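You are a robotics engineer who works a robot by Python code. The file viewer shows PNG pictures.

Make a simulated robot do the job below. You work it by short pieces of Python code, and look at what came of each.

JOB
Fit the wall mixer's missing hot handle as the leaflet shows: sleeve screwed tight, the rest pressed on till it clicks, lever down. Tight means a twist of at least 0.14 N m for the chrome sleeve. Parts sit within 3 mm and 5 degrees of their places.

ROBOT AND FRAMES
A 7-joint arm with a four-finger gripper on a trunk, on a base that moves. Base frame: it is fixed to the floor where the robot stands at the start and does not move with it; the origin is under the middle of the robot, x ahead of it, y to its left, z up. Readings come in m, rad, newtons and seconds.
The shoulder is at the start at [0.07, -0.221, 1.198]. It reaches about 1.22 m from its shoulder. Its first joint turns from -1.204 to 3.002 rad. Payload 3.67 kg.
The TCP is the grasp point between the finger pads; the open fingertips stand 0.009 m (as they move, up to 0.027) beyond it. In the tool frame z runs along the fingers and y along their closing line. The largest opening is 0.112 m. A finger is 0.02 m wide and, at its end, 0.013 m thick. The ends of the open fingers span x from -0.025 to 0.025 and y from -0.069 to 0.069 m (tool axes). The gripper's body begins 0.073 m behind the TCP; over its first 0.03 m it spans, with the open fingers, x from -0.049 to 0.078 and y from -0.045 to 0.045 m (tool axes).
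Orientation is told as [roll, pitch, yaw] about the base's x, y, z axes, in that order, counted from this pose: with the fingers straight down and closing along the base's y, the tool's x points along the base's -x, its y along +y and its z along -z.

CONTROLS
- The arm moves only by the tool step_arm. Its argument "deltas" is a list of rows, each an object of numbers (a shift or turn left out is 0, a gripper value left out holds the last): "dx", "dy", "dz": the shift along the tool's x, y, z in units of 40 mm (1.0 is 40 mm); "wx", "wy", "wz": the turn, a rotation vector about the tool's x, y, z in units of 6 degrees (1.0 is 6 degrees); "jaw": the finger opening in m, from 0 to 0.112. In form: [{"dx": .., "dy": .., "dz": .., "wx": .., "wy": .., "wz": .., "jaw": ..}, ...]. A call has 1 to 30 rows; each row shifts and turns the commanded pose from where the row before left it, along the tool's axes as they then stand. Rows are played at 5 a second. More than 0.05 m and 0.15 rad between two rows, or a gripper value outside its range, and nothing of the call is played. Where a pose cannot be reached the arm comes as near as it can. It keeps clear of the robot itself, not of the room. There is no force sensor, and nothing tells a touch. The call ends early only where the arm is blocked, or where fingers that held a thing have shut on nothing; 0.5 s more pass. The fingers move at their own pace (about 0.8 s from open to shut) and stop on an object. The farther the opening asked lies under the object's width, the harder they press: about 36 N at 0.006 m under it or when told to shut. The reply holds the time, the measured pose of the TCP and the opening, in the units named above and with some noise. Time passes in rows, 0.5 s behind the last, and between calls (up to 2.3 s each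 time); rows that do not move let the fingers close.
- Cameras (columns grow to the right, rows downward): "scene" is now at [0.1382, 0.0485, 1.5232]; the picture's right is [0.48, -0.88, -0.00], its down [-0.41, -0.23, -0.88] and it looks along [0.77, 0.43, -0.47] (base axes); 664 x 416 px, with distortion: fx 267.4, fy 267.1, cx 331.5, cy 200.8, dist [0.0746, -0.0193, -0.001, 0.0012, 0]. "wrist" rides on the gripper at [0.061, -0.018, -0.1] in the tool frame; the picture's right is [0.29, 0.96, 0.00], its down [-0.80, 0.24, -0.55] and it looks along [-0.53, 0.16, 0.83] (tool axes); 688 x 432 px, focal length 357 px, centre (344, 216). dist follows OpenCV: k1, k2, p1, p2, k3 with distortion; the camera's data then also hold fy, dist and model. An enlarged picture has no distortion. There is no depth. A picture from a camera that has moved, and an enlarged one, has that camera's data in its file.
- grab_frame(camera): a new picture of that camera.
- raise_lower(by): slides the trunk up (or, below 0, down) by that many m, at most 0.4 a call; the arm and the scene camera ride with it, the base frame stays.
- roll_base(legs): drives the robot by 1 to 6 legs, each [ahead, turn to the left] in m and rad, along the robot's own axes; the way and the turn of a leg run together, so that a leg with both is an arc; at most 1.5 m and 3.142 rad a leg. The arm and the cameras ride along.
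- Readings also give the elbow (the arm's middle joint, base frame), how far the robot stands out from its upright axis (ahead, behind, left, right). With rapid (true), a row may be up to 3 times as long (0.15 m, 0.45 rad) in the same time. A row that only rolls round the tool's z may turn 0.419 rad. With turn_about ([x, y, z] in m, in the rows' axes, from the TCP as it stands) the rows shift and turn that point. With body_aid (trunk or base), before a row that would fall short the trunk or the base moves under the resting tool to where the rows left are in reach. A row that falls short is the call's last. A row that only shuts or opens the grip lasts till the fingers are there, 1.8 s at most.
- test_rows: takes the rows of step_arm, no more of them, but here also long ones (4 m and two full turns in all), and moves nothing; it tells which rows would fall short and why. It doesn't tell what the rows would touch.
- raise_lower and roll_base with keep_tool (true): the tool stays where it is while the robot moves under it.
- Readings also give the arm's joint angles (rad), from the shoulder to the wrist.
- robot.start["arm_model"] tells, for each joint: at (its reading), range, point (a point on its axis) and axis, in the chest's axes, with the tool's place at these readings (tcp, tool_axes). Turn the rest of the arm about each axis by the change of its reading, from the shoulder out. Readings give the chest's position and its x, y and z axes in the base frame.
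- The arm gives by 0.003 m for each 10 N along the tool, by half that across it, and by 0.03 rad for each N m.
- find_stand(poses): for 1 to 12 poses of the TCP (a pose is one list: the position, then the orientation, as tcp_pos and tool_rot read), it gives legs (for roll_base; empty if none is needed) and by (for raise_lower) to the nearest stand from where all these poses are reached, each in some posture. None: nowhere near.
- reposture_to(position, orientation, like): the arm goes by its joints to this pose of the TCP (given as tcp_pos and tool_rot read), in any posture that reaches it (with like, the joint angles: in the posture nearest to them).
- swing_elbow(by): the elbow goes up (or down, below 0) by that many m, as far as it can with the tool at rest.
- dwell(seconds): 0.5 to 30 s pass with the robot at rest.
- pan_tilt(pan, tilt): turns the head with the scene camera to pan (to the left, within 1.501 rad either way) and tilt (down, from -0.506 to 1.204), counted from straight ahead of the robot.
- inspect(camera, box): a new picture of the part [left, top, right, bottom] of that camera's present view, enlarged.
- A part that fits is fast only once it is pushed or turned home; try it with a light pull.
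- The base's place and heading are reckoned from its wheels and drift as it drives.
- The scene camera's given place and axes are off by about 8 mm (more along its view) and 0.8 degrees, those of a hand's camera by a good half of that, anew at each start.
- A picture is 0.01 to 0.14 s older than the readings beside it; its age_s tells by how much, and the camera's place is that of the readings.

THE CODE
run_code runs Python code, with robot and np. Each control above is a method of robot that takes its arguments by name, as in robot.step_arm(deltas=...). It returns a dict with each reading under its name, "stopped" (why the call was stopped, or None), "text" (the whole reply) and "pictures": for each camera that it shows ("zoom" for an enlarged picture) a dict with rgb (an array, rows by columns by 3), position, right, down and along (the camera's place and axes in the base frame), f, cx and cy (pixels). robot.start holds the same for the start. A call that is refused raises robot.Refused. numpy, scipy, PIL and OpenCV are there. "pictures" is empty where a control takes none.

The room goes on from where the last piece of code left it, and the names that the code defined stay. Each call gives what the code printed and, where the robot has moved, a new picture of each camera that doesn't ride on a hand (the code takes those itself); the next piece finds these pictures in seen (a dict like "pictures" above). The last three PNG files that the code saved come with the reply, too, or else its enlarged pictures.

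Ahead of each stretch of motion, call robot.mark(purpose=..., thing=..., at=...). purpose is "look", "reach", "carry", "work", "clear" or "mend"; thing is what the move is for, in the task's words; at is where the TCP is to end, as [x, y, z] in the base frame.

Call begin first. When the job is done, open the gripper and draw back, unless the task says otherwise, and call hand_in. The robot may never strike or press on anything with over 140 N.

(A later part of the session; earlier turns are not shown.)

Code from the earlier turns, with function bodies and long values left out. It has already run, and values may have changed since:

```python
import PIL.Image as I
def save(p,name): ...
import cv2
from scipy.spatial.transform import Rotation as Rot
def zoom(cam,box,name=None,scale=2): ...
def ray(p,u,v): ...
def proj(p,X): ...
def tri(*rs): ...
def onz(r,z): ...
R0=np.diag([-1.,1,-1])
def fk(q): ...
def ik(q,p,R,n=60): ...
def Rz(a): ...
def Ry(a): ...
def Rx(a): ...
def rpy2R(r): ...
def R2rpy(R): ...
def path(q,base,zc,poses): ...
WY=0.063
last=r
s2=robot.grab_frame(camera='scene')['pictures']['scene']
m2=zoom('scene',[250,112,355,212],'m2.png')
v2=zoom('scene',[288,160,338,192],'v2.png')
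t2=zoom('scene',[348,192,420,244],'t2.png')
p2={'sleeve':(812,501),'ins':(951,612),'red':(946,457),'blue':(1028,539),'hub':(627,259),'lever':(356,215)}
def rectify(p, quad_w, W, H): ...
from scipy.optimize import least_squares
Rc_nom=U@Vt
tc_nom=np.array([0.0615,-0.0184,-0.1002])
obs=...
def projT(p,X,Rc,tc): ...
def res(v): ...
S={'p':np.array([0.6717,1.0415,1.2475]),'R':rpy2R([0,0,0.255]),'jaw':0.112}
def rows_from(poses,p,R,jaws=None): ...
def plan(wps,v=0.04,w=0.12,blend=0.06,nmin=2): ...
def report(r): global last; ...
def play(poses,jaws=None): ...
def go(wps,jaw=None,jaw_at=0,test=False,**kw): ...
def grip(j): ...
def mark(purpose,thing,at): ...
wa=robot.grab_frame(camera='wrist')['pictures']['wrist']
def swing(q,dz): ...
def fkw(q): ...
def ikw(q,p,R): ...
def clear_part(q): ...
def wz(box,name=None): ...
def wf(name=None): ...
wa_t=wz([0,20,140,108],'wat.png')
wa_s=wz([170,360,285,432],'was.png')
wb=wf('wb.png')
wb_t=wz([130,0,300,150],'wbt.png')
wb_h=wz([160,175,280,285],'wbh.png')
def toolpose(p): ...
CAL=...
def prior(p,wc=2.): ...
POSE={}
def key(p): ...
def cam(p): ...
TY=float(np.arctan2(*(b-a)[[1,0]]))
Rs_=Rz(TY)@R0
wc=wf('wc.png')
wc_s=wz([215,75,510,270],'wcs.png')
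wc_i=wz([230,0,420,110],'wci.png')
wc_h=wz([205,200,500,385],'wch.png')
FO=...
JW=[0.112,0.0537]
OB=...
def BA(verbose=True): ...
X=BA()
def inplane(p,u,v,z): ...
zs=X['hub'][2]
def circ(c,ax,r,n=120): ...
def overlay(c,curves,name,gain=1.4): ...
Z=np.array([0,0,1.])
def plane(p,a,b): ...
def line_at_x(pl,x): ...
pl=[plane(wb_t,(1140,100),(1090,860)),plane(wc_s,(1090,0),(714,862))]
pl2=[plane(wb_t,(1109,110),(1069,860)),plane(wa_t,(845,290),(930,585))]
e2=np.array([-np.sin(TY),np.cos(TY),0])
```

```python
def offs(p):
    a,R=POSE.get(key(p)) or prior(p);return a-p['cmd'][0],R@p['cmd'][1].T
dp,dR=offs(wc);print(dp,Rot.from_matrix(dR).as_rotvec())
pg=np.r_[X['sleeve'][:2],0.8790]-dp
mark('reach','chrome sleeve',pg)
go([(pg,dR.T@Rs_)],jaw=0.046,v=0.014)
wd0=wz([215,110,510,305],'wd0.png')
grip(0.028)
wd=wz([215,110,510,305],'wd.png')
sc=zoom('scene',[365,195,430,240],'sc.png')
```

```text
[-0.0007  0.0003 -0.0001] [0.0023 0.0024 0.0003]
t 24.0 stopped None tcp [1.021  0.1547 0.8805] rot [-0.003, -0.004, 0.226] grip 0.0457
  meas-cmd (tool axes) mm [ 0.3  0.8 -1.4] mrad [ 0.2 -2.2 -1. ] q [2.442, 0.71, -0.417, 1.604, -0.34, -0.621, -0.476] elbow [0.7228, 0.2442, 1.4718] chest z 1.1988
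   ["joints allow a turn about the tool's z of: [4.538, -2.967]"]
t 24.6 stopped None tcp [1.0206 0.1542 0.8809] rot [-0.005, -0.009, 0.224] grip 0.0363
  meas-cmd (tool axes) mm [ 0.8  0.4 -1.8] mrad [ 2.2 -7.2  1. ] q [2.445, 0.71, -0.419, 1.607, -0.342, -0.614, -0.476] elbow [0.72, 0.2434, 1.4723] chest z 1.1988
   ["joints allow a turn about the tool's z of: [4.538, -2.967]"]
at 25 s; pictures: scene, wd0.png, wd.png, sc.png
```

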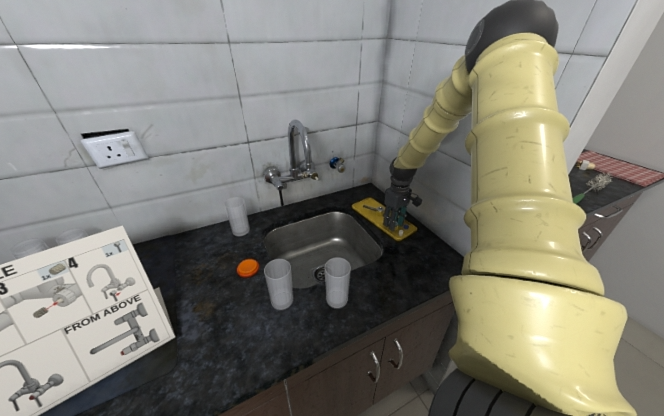

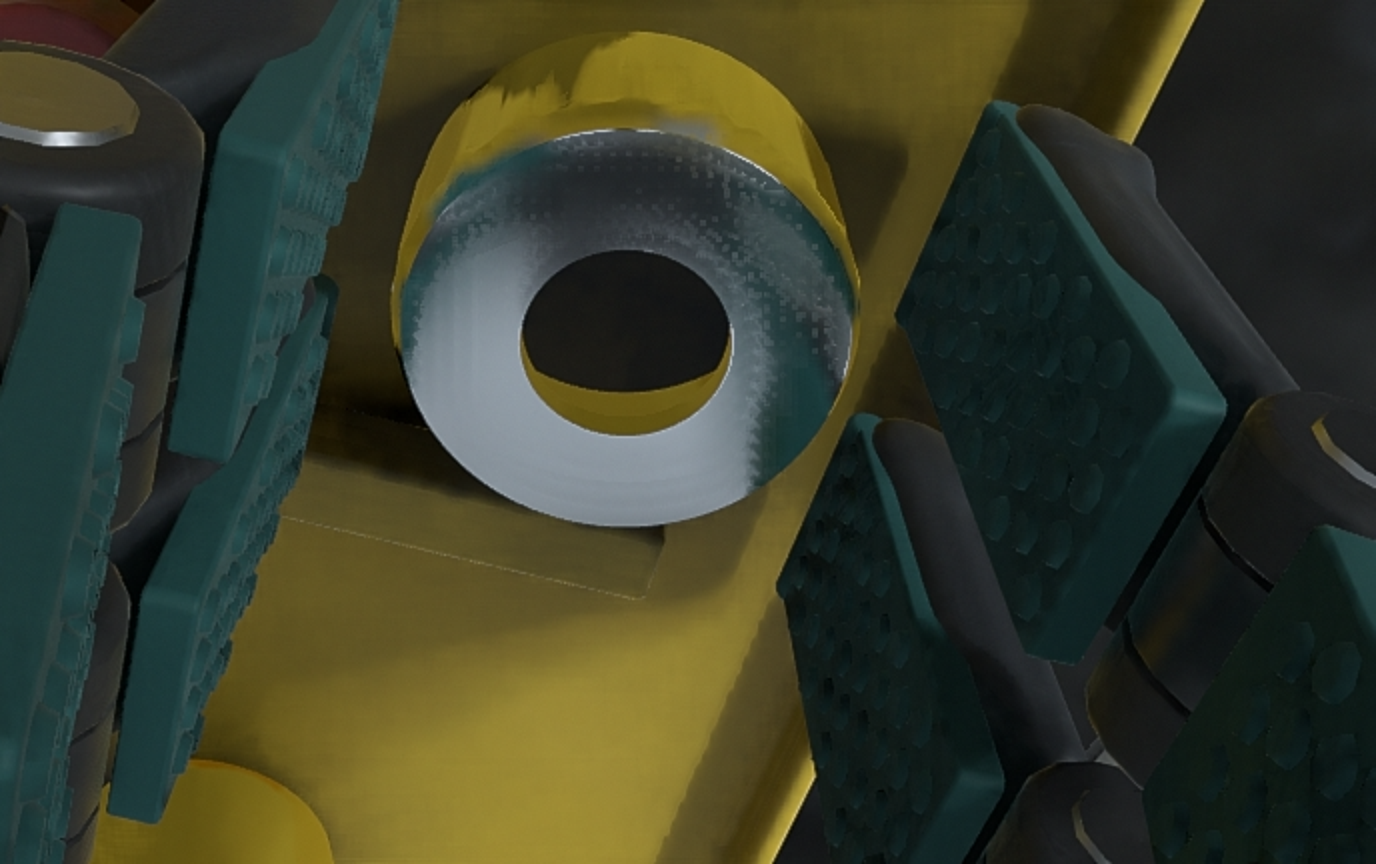

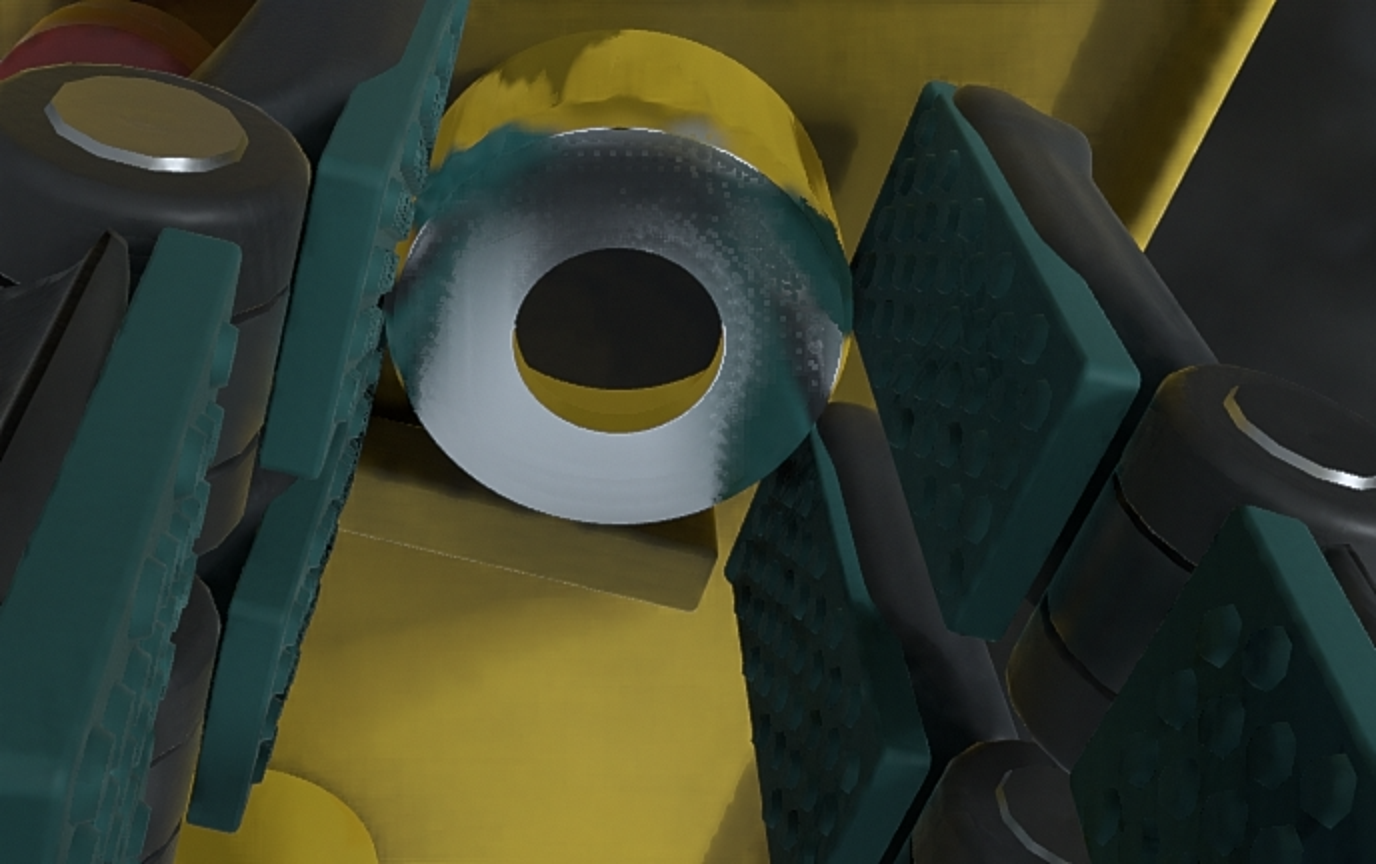

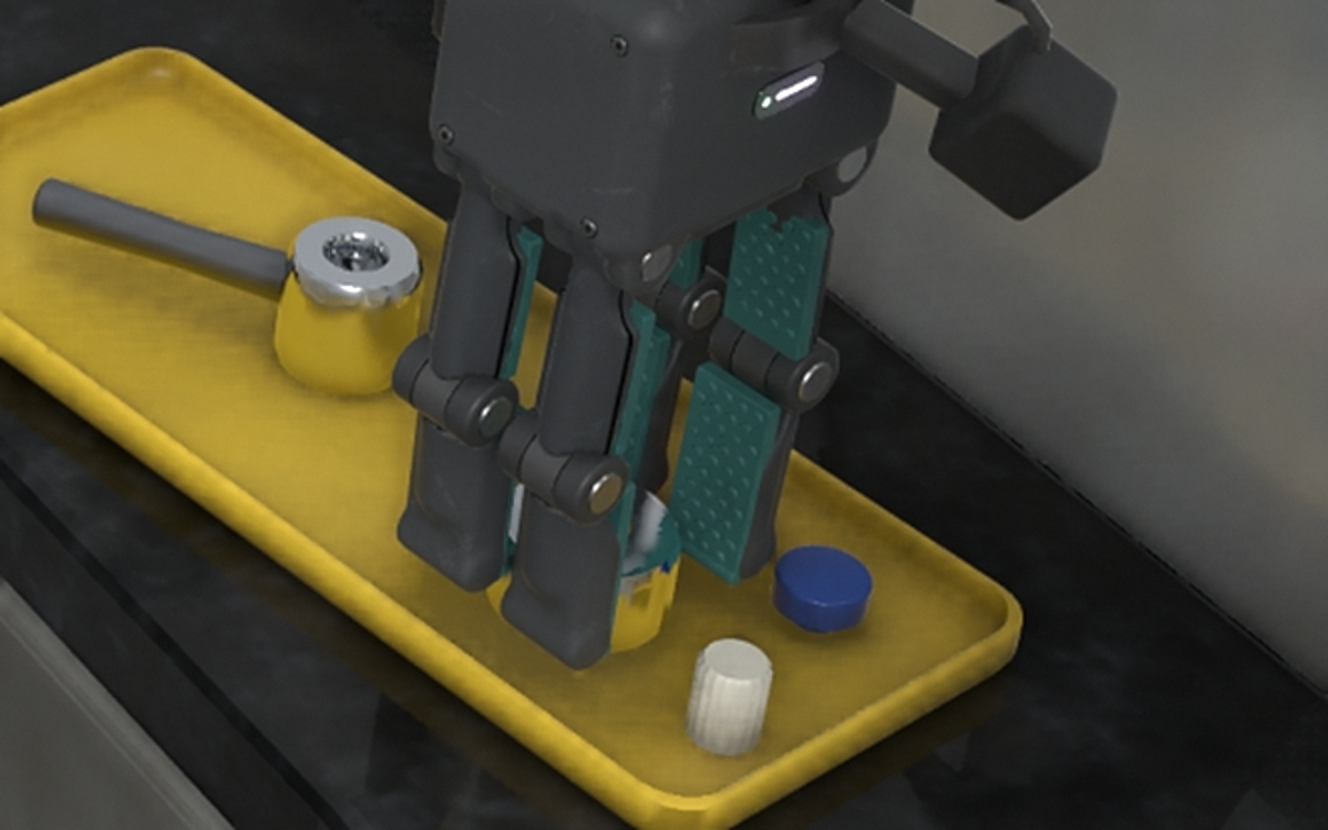

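```python
wd0['cmd']=(wd0['cmd'][0]+[0,0,0.001],wd0['cmd'][1])
OB+=[(wd0,'sleeve',626.5/2,343/2),(wd0,'rib',645/2,599/2)]
print(toolpose(wd0)[0],toolpose(wd)[0])
X=BA()
SC={'w':np.zeros(3),'t':np.zeros(3)}
def scam(p,w=None,t=None):
    w=SC['w'] if w is None else w;t=SC['t'] if t is None else t
    Rw=Rot.from_rotvec(w).as_matrix()
    c={k:v for k,v in p.items()};c['position']=s2['position']+t
    for k in('right','down','along'):c[k]=Rw@s2[k]
    return c
SO=[(t2,k,p2[k][0]/2,p2[k][1]/2) for k in('sleeve','ins','blue','hub')]
def fs(v):
    out=[v[:3]/0.01,v[3:6]/0.008]
    for p,k,u,w in SO:out.append((proj(scam(p,v[:3],v[3:6]),X[k])-[u,w])/p['f']/0.0007)
    out.append((proj(scam(v2,v[:3],v[3:6]),v[6:9])-[775/2,489/2])/v2['f']/0.0007)
    out.append((proj(cam(wa_s),v[6:9])-[715/2,307/2])/wa_s['f']/0.002)
    return np.concatenate(out)
s_=least_squares(fs,np.r_[np.zeros(6),1.22,0.38,1.0],x_scale=0.001);print(s_.x,s_.fun,np.sqrt(np.diag(np.linalg.inv(s_.jac.T@s_.jac))))
SC['w'],SC['t']=s_.x[:3],s_.x[3:6];SP=s_.x[6:9].copy()
# wall direction from the tile joint (level line) and counter's back edge
for a,b in(((0,289),(1285,79)),((320,825),(1235,585))):
    n=np.cross(ray(scam(m2),a[0]/2,a[1]/2)[1],ray(scam(m2),b[0]/2,b[1]/2)[1]);d=np.cross(n,Z);print('yaw',np.arctan(-d[0]/d[1]))
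for p,a,b in((wa,(125,313),(440,357)),(wb,(410/2,727/2),(1030/2,840/2))):
    n=np.cross(ray(cam(p),*a)[1],ray(cam(p),*b)[1]);d=np.cross(n,Z);print('yaw',np.arctan(-d[0]/d[1]),onz(ray(cam(p),*a),0.841))
print(onz(ray(scam(m2),1235/2,585/2),0.841),onz(ray(scam(m2),320/2,825/2),0.841))
nW=np.array([np.cos(WY),np.sin(WY),0]);lW=np.array([-np.sin(WY),np.cos(WY),0])
o,d=ray(scam(m2),718/2,460/2)
for lat in(0.07,0.075,0.08):
    P=o+d*((SP-o)@lW+lat)/(d@lW);print('spout outlet',P,(P-SP)@nW,P[2]-SP[2])
P=onz(ray(scam(m2),481/2,629/2),SP[2]);print('cold',(P-SP)@nW,(P-SP)@lW)
```

```text
[1.0213 0.1532 0.8798] [1.0225 0.1538 0.8805]
rms 0.7665758964382661 max 2.856273856833314 mount [ 0.0099  0.0036  0.0106 -0.0026  0.0015  0.0068] sd [0.0014 0.0019 0.0011 0.0007 0.0003 0.0012]
fingers [0.0052 0.0249 0.044  0.0007] [[0.0561 0.0089 0.0017]
 [0.0271 0.0253 0.0018]]
blue [0.9956 0.1073 0.8552] [0.0007 0.0005 0.0016]
drain [1.0697 0.4248 0.6368] [0.0012 0.0009 0.0021]
hub [1.1125 0.15   0.8728] [0.0011 0.0005 0.0015]
ins [0.9738 0.1462 0.8624] [0.0007 0.0004 0.0014]
rib [1.0495 0.1724 0.8523] [0.0008 0.0005 0.0014]
sleeve [1.0206 0.1543 0.863 ] [0.0007 0.0004 0.0015]
[-0.004   0.0017  0.0024 -0.0055  0.0016  0.0021  1.2221  0.3839  1.0037] [-0.4024  0.1655  0.2394 -0.6935  0.1944  0.2669 -0.6905  0.1367  0.5198
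  0.1302  0.4515  0.0862 -0.3209 -0.4706  0.0128  0.1013 -0.0234  0.0931] [0.0049 0.0054 0.0048 0.0051 0.0062 0.0053 0.0076 0.0009 0.0045]
yaw 0.048508040411504014
yaw 0.05323866711885173
yaw 0.07774181714249986 [1.3527 0.1907 0.841 ]
yaw 0.08116155687144701 [1.3493 0.1875 0.841 ]
[1.3526 0.0552 0.841 ] [1.3236 0.6    0.841 ]
spout outlet [1.1192 0.4475 1.1133] -0.09874134285938908 0.10951835749593242
spout outlet [1.1062 0.4517 1.1203] -0.11140935356175766 0.11653971555609921
spout outlet [1.0933 0.4559 1.1273] -0.12407736426412647 0.12356107361626578
cold -0.0019624006247295944 0.14563459817036362
at 25 s; pictures: none, as the robot has not moved
```

```python
print('cup',onz(ray(scam(s2),337,299),0.841),onz(ray(scam(s2),281,301),0.841))
def Rroll(a):return Rz(WY)@Ry(-np.pi/2)@R0@Rz(a)
ql,_=ikw(last['joint angles'],S['p']+[0,0.01,0.07],S['R'])
pA=SP-0.15*nW-0.01*lW
def showpath(qa,qb,n=7):
    for s in np.linspace(0,1,n):
        qq=qa+(qb-qa)*s;p,R,pts=fkw(qq);print('   tcp',p,'dir',np.round(R[:,2],2),'wrist',np.round(pts[5],3),round(clear_part(qq),3))
qA,e=ikw([2.3,0.5,-0.3,2.1,-0.3,1.5,-0.1],pA,Rroll(0));print(np.round(qA,2),e,fkw(qA)[2][3])
showpath(ql,qA)
```

```text
cup [0.8152 0.4805 0.841 ] [0.8722 0.6302 0.841 ]
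[ 2.33  0.52 -0.35  2.14 -0.42  1.48 -0.04] 4.820741482255359e-06 [0.7743 0.3426 1.4787]
   tcp [1.0215 0.164  0.9491] dir [ 0. -0. -1.] wrist [1.021 0.165 1.171] 0.118
   tcp [1.0603 0.1862 0.9219] dir [ 0.26 -0.06 -0.96] wrist [1.003 0.199 1.135] 0.154
   tcp [1.0914 0.2153 0.9115] dir [ 0.5  -0.08 -0.86] wrist [0.981 0.233 1.103] 0.188
   tcp [1.1109 0.2504 0.9169] dir [ 0.71 -0.06 -0.7 ] wrist [0.954 0.265 1.073] 0.222
   tcp [1.1156 0.2892 0.9359] dir [ 0.87 -0.03 -0.5 ] wrist [0.923 0.295 1.046] 0.254
   tcp [1.1032 0.3284 0.9659] dir [ 0.97  0.02 -0.26] wrist [0.889 0.324 1.023] 0.285
   tcp [1.0731 0.3644 1.0037] dir [ 1.    0.06 -0.  ] wrist [0.852 0.351 1.004] 0.311
at 25 s; pictures: none, as the robot has not moved
```

```python
def repost(p,R,like):
    r=robot.reposture_to(position=[float(a) for a in p],orientation=[float(a) for a in R2rpy(R)],like=[float(a) for a in like])
    S['p']=np.array(p,float);S['R']=R.copy();report(r);return r
import warnings;warnings.filterwarnings('ignore')
print(np.abs(rpy2R(R2rpy(Rroll(-0.2)))-Rroll(-0.2)).max())
mark('carry','chrome sleeve',SP-0.01*nW)
go([(S['p']+[0,0,0.04],S['R']),(S['p']+[0,0.015,0.10],S['R'])],v=0.03,blend=0.1)
we=wf('we.png');we_t=wz([150,0,400,157])
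qA,e=ikw(qA,pA,Rroll(-0.2))
repost(pA,Rroll(-0.2),qA)
wA=wf('wA.png')
```

```text
4.85722573273506e-16
t 26.3 stopped None tcp [1.0216 0.1693 0.979 ] rot [0.0, -0.001, 0.225] grip 0.0363
  meas-cmd (tool axes) mm [-0.2  0.2  0.1] mrad [-2.8  0.8 -0. ] q [2.599, 0.627, -0.473, 1.644, -0.319, -0.738, -0.473] elbow [0.685, 0.2665, 1.5352] chest z 1.1987
   ["joints allow a turn about the tool's z of: [4.538, -3.142]"]
t 30.7 stopped None tcp [1.0729 0.3637 1.0035] rot [-1.564, -1.374, 1.622] grip 0.0363
  meas-cmd (tool axes) mm [ 0.4 -0.7 -0.2] mrad [4.8 2.3 3.2] q [2.297, 0.442, -0.38, 2.145, -0.38, 1.511, -0.159] elbow [0.7877, 0.3795, 1.4831] chest z 1.1986
at 31 s; pictures: scene, we.png, wA.png
```

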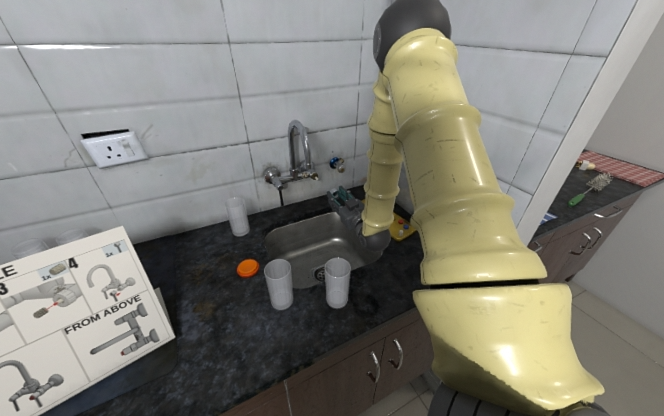

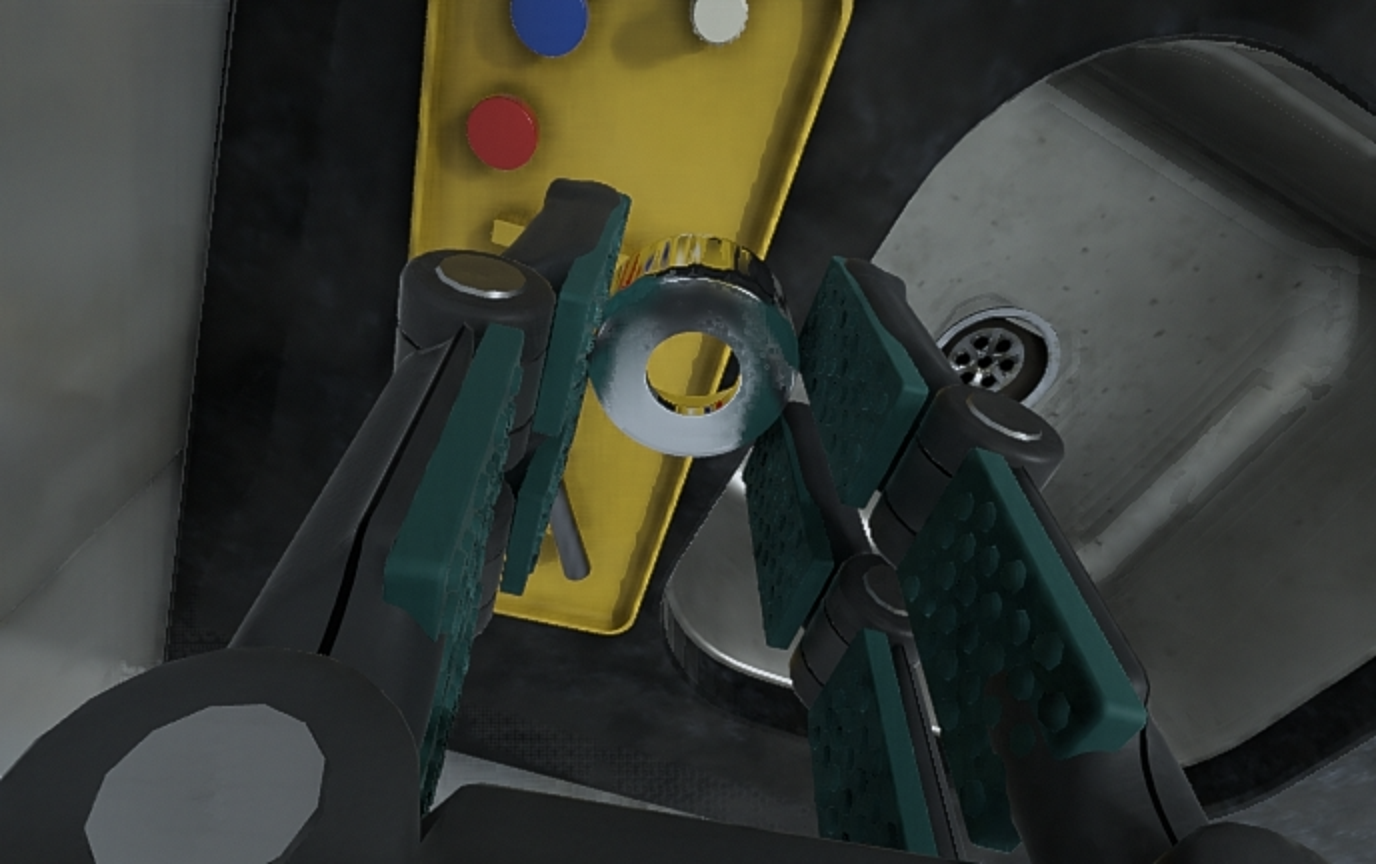

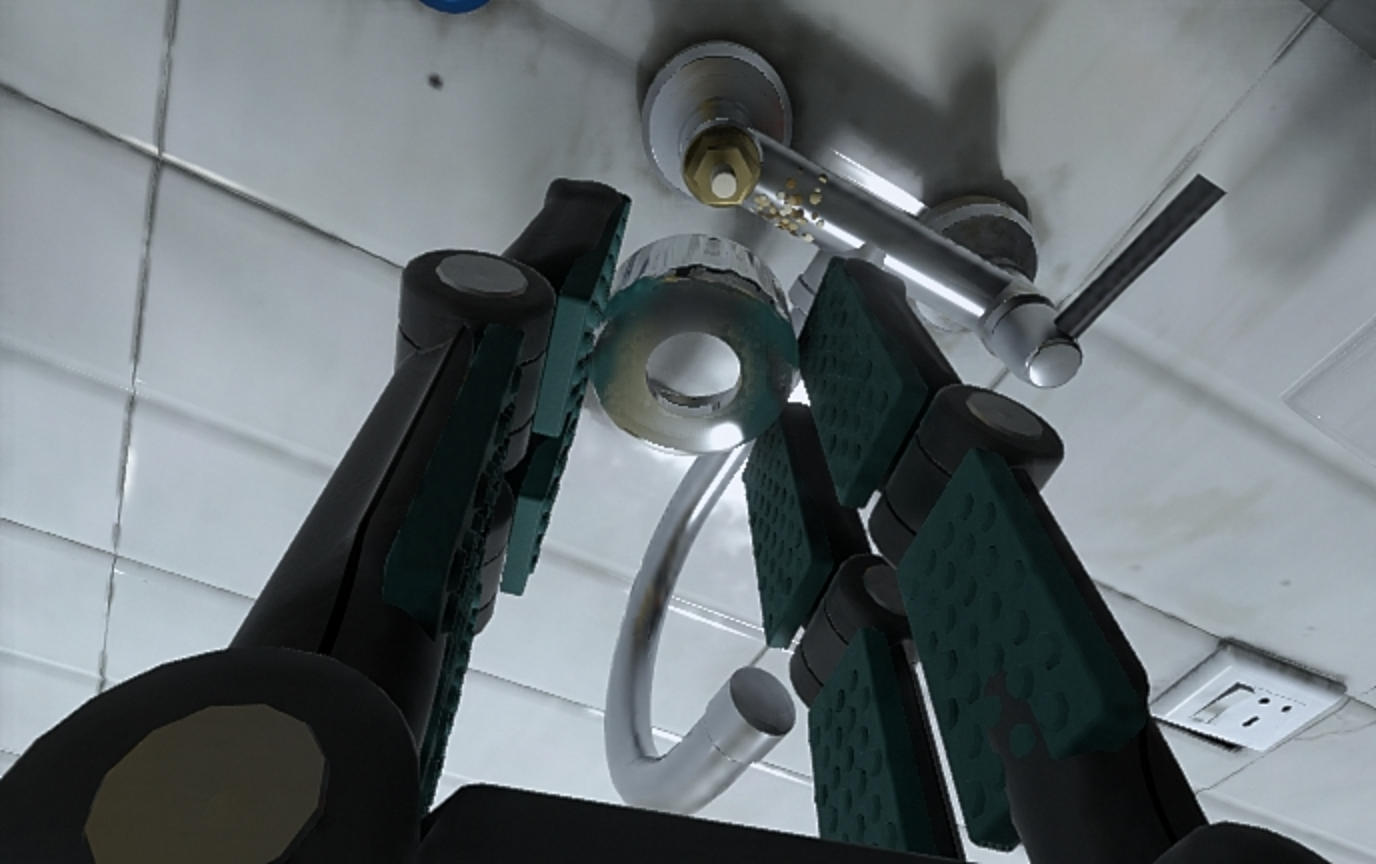

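```python
def wzc(u,v,half=58,name=None):
    hh=half*432/688
    u=min(max(u,half),688-half);v=min(max(v,hh),432-hh)
    return wz([u-half,v-hh,u+half,v+hh],name)
wA_v=wzc(370,75,75,'a1.png');wA_w=wzc(150,60,90,'a2.png');wA_c=wzc(530,140,100,'a3.png');wA_s=wzc(348,172,100);wA_o=wzc(370,360,70)
sA=zoom('scene',[290,160,370,215])
```

```text
at 31 s; pictures: a1.png, a2.png, a3.png
```

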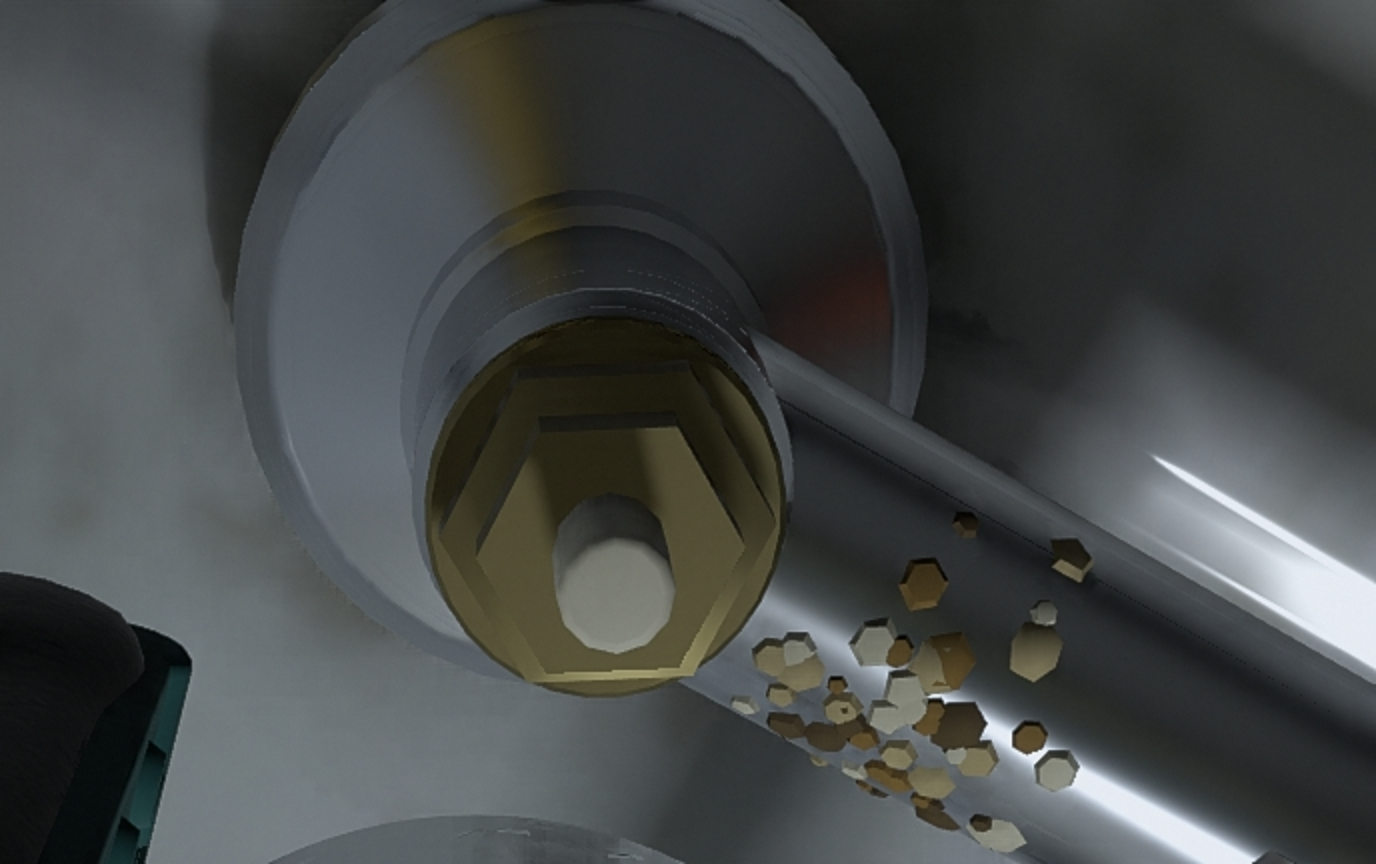

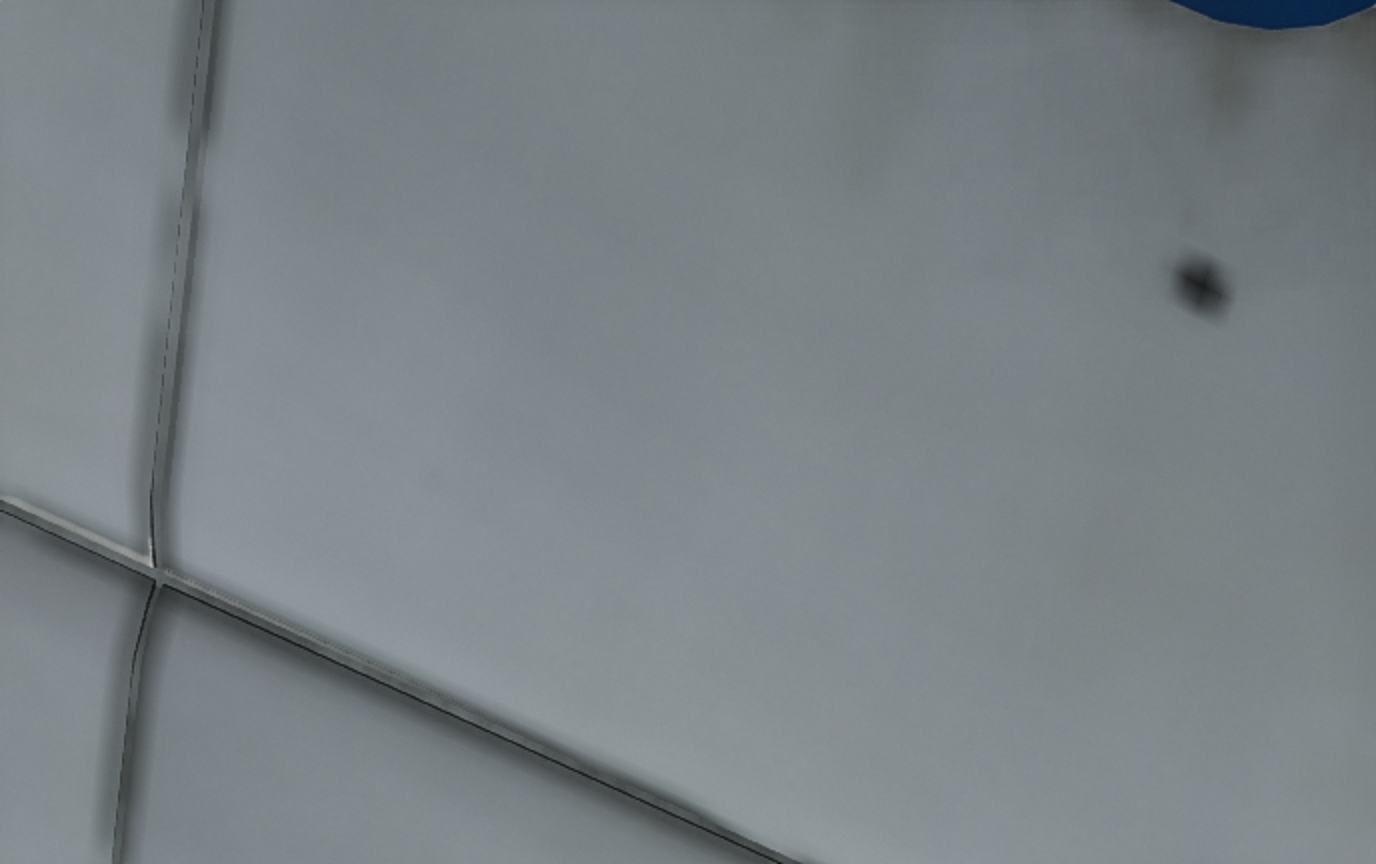

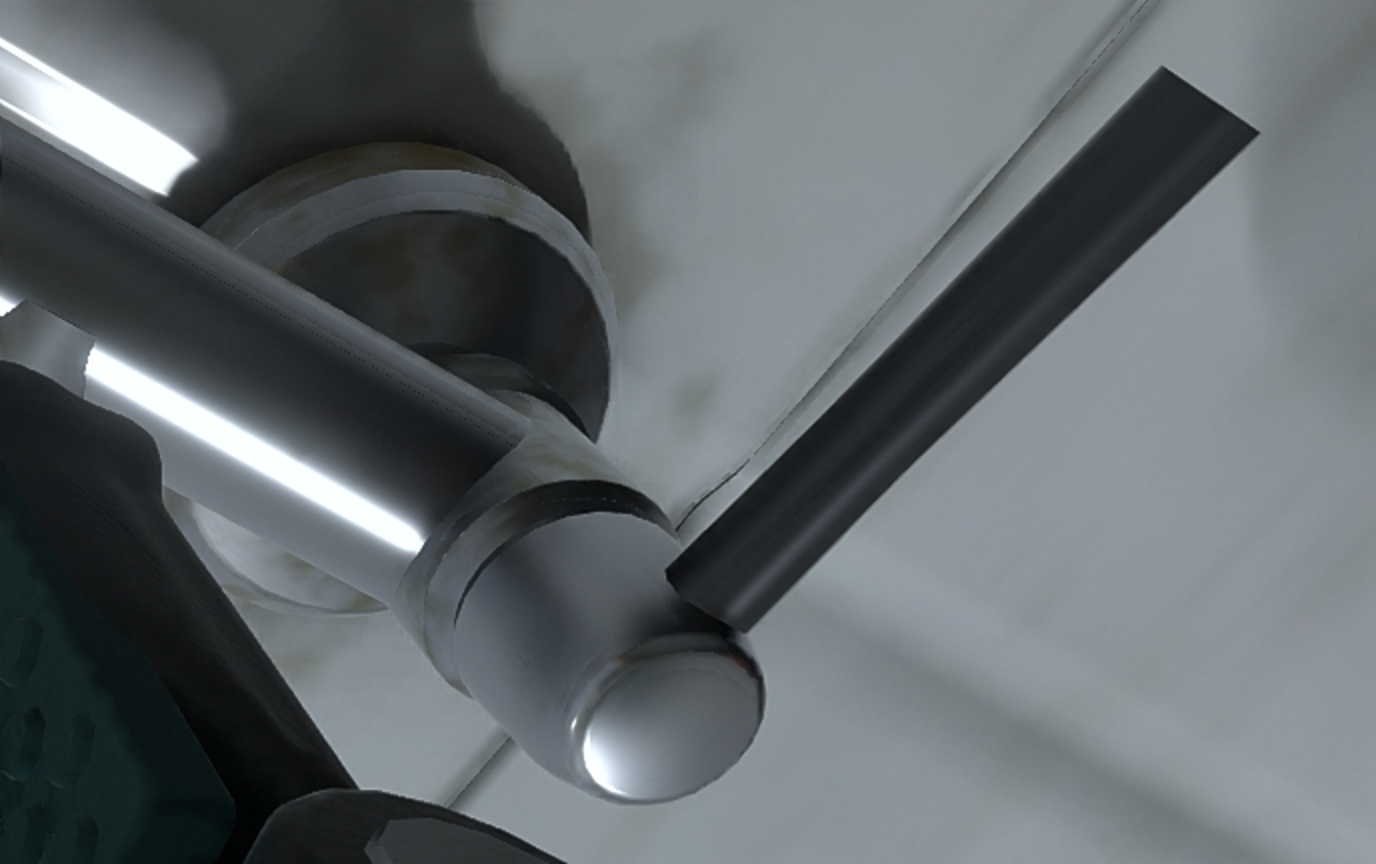

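```python
OB+=[(wA_v,'spindle',616/2,594/2),(wA_w,'dot',1201/2,287/2),(wA_w,'cross',158/2,577/2),(wA_v,'h0',539/2,432/2),(wA_v,'h1',678/2,427/2),(wA_v,'h2',744/2,550/2),(wA_v,'h3',679/2,668/2),(wA_v,'h4',547/2,673/2),(wA_v,'h5',477/2,557/2)]
SP=tri(ray(cam(wA_v),616/2,594/2),ray(cam(wa_s),715/2,307/2));print(SP);SP=SP[0]
go([(SP-0.135*nW-0.003*lW,Rroll(-1.5))],w=0.13)
wB=wf('wB.png')
u,v=proj(cam(wB),SP);wB_v=wzc(u,v-15,75,'b1.png')
```

```text
(array([1.2277, 0.3834, 1.0005]), [0.00017118837733482993, 0.00017118837733488525])
t 33.7 stopped None tcp [1.0946 0.3723 1.0006] rot [-1.571, -0.076, 1.631] grip 0.0363
  meas-cmd (tool axes) mm [-0.3 -0.1  1.4] mrad [0.4 2.8 5.2] q [2.04, -0.002, -0.632, 2.103, -0.106, 1.609, -0.939] elbow [0.8391, 0.6141, 1.4072] chest z 1.1986
   ["joints allow a turn about the tool's z of: [5.411, -1.92]"]
at 34 s; pictures: scene, wB.png, b1.png
```

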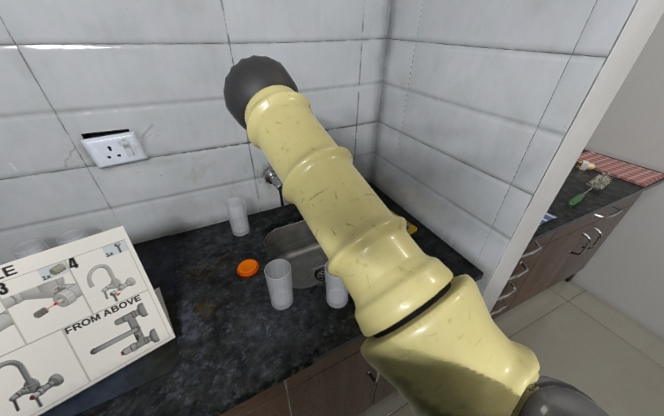

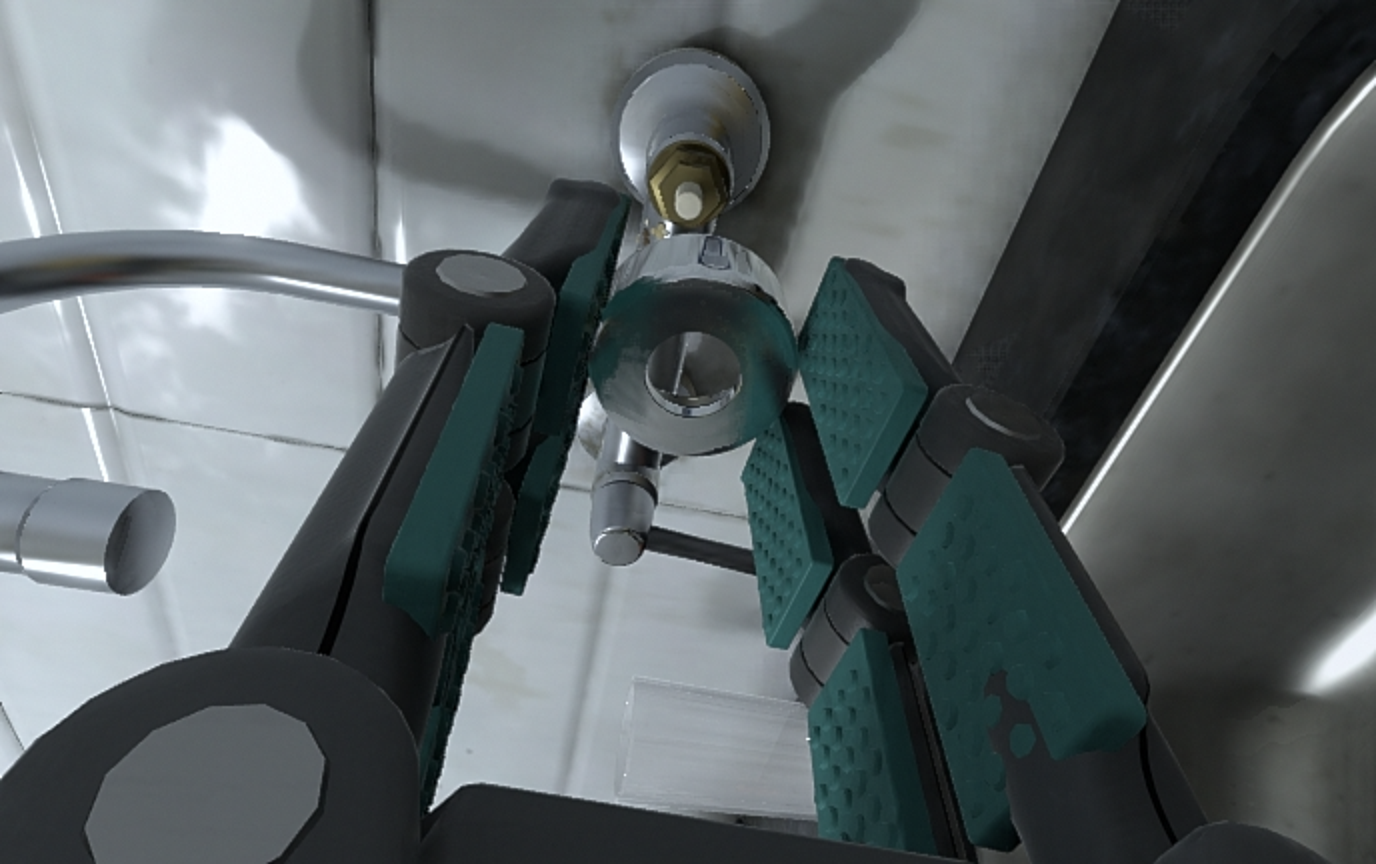

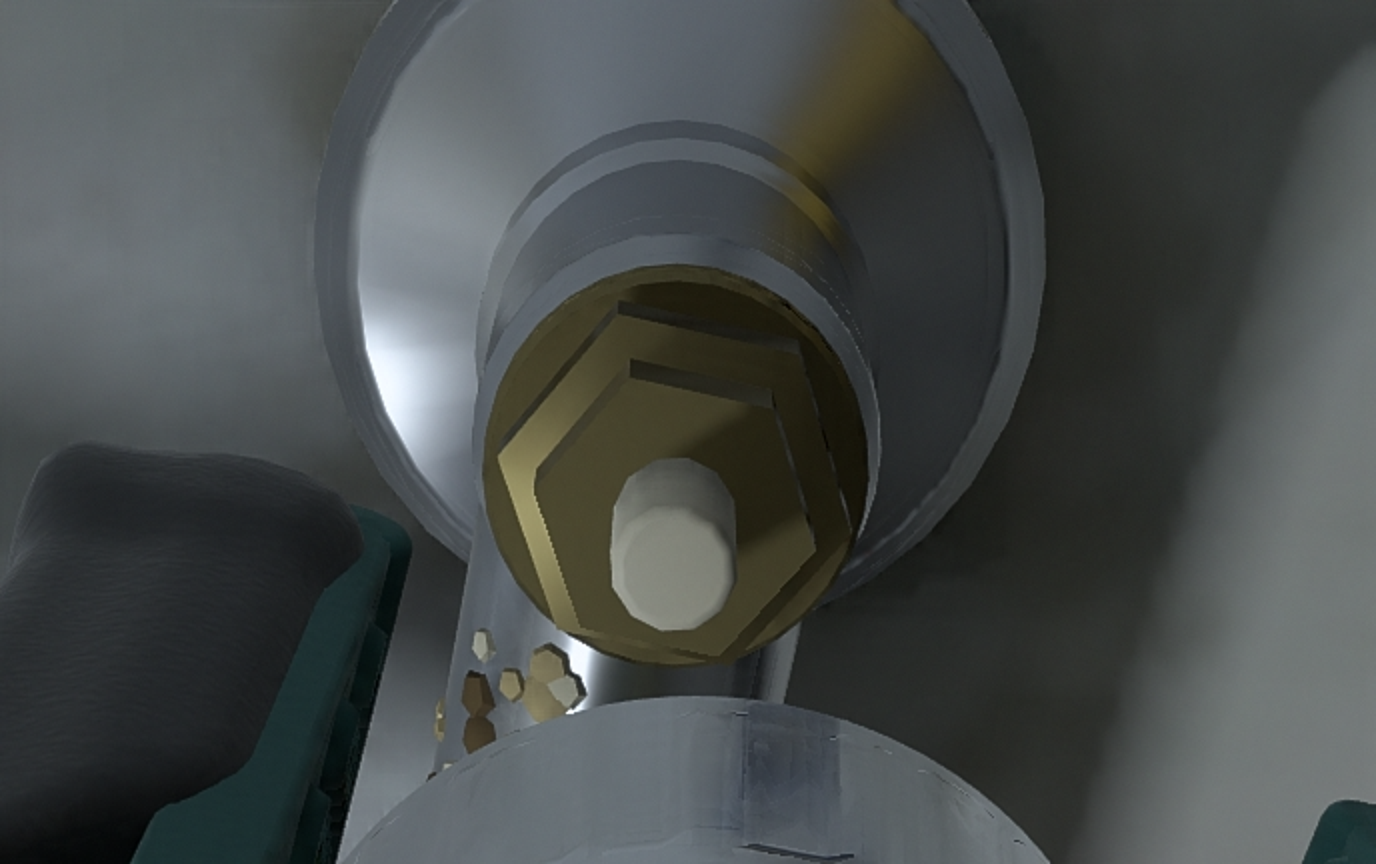

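```python
wB_c=wzc(312,260,60);wB_o=wzc(70,240,100)
I.fromarray(np.r_[wB_c['rgb'],wB_o['rgb']]).resize((1376,1728),I.BICUBIC).save('b2.png')
def rollrows(a,step=0.3):
    n=max(1,int(np.ceil(abs(a)/step)));return [(S['p'].copy(),S['R']@Rz(a*(i+1)/n)) for i in range(n)]
play(rollrows(-1.2));ROLL=-2.7
wC=wf('wC.png')
u,v=proj(cam(wC),SP);wC_v=wzc(u,v-15,75,'c1.png')
```

```text
t 35.0 stopped None tcp [1.0945 0.3725 1.0009] rot [-1.582, 1.127, 1.626] grip 0.0363
  meas-cmd (tool axes) mm [ 0.2 -0.6  1.3] mrad [4.2 3.4 2.2] q [1.833, -0.225, -0.859, 2.103, 0.07, 1.621, -1.815] elbow [0.8324, 0.7282, 1.3085] chest z 1.1977
   ["joints allow a turn about the tool's z of: [6.283, -1.047]"]
at 35 s; pictures: scene, b2.png, wC.png, c1.png
```

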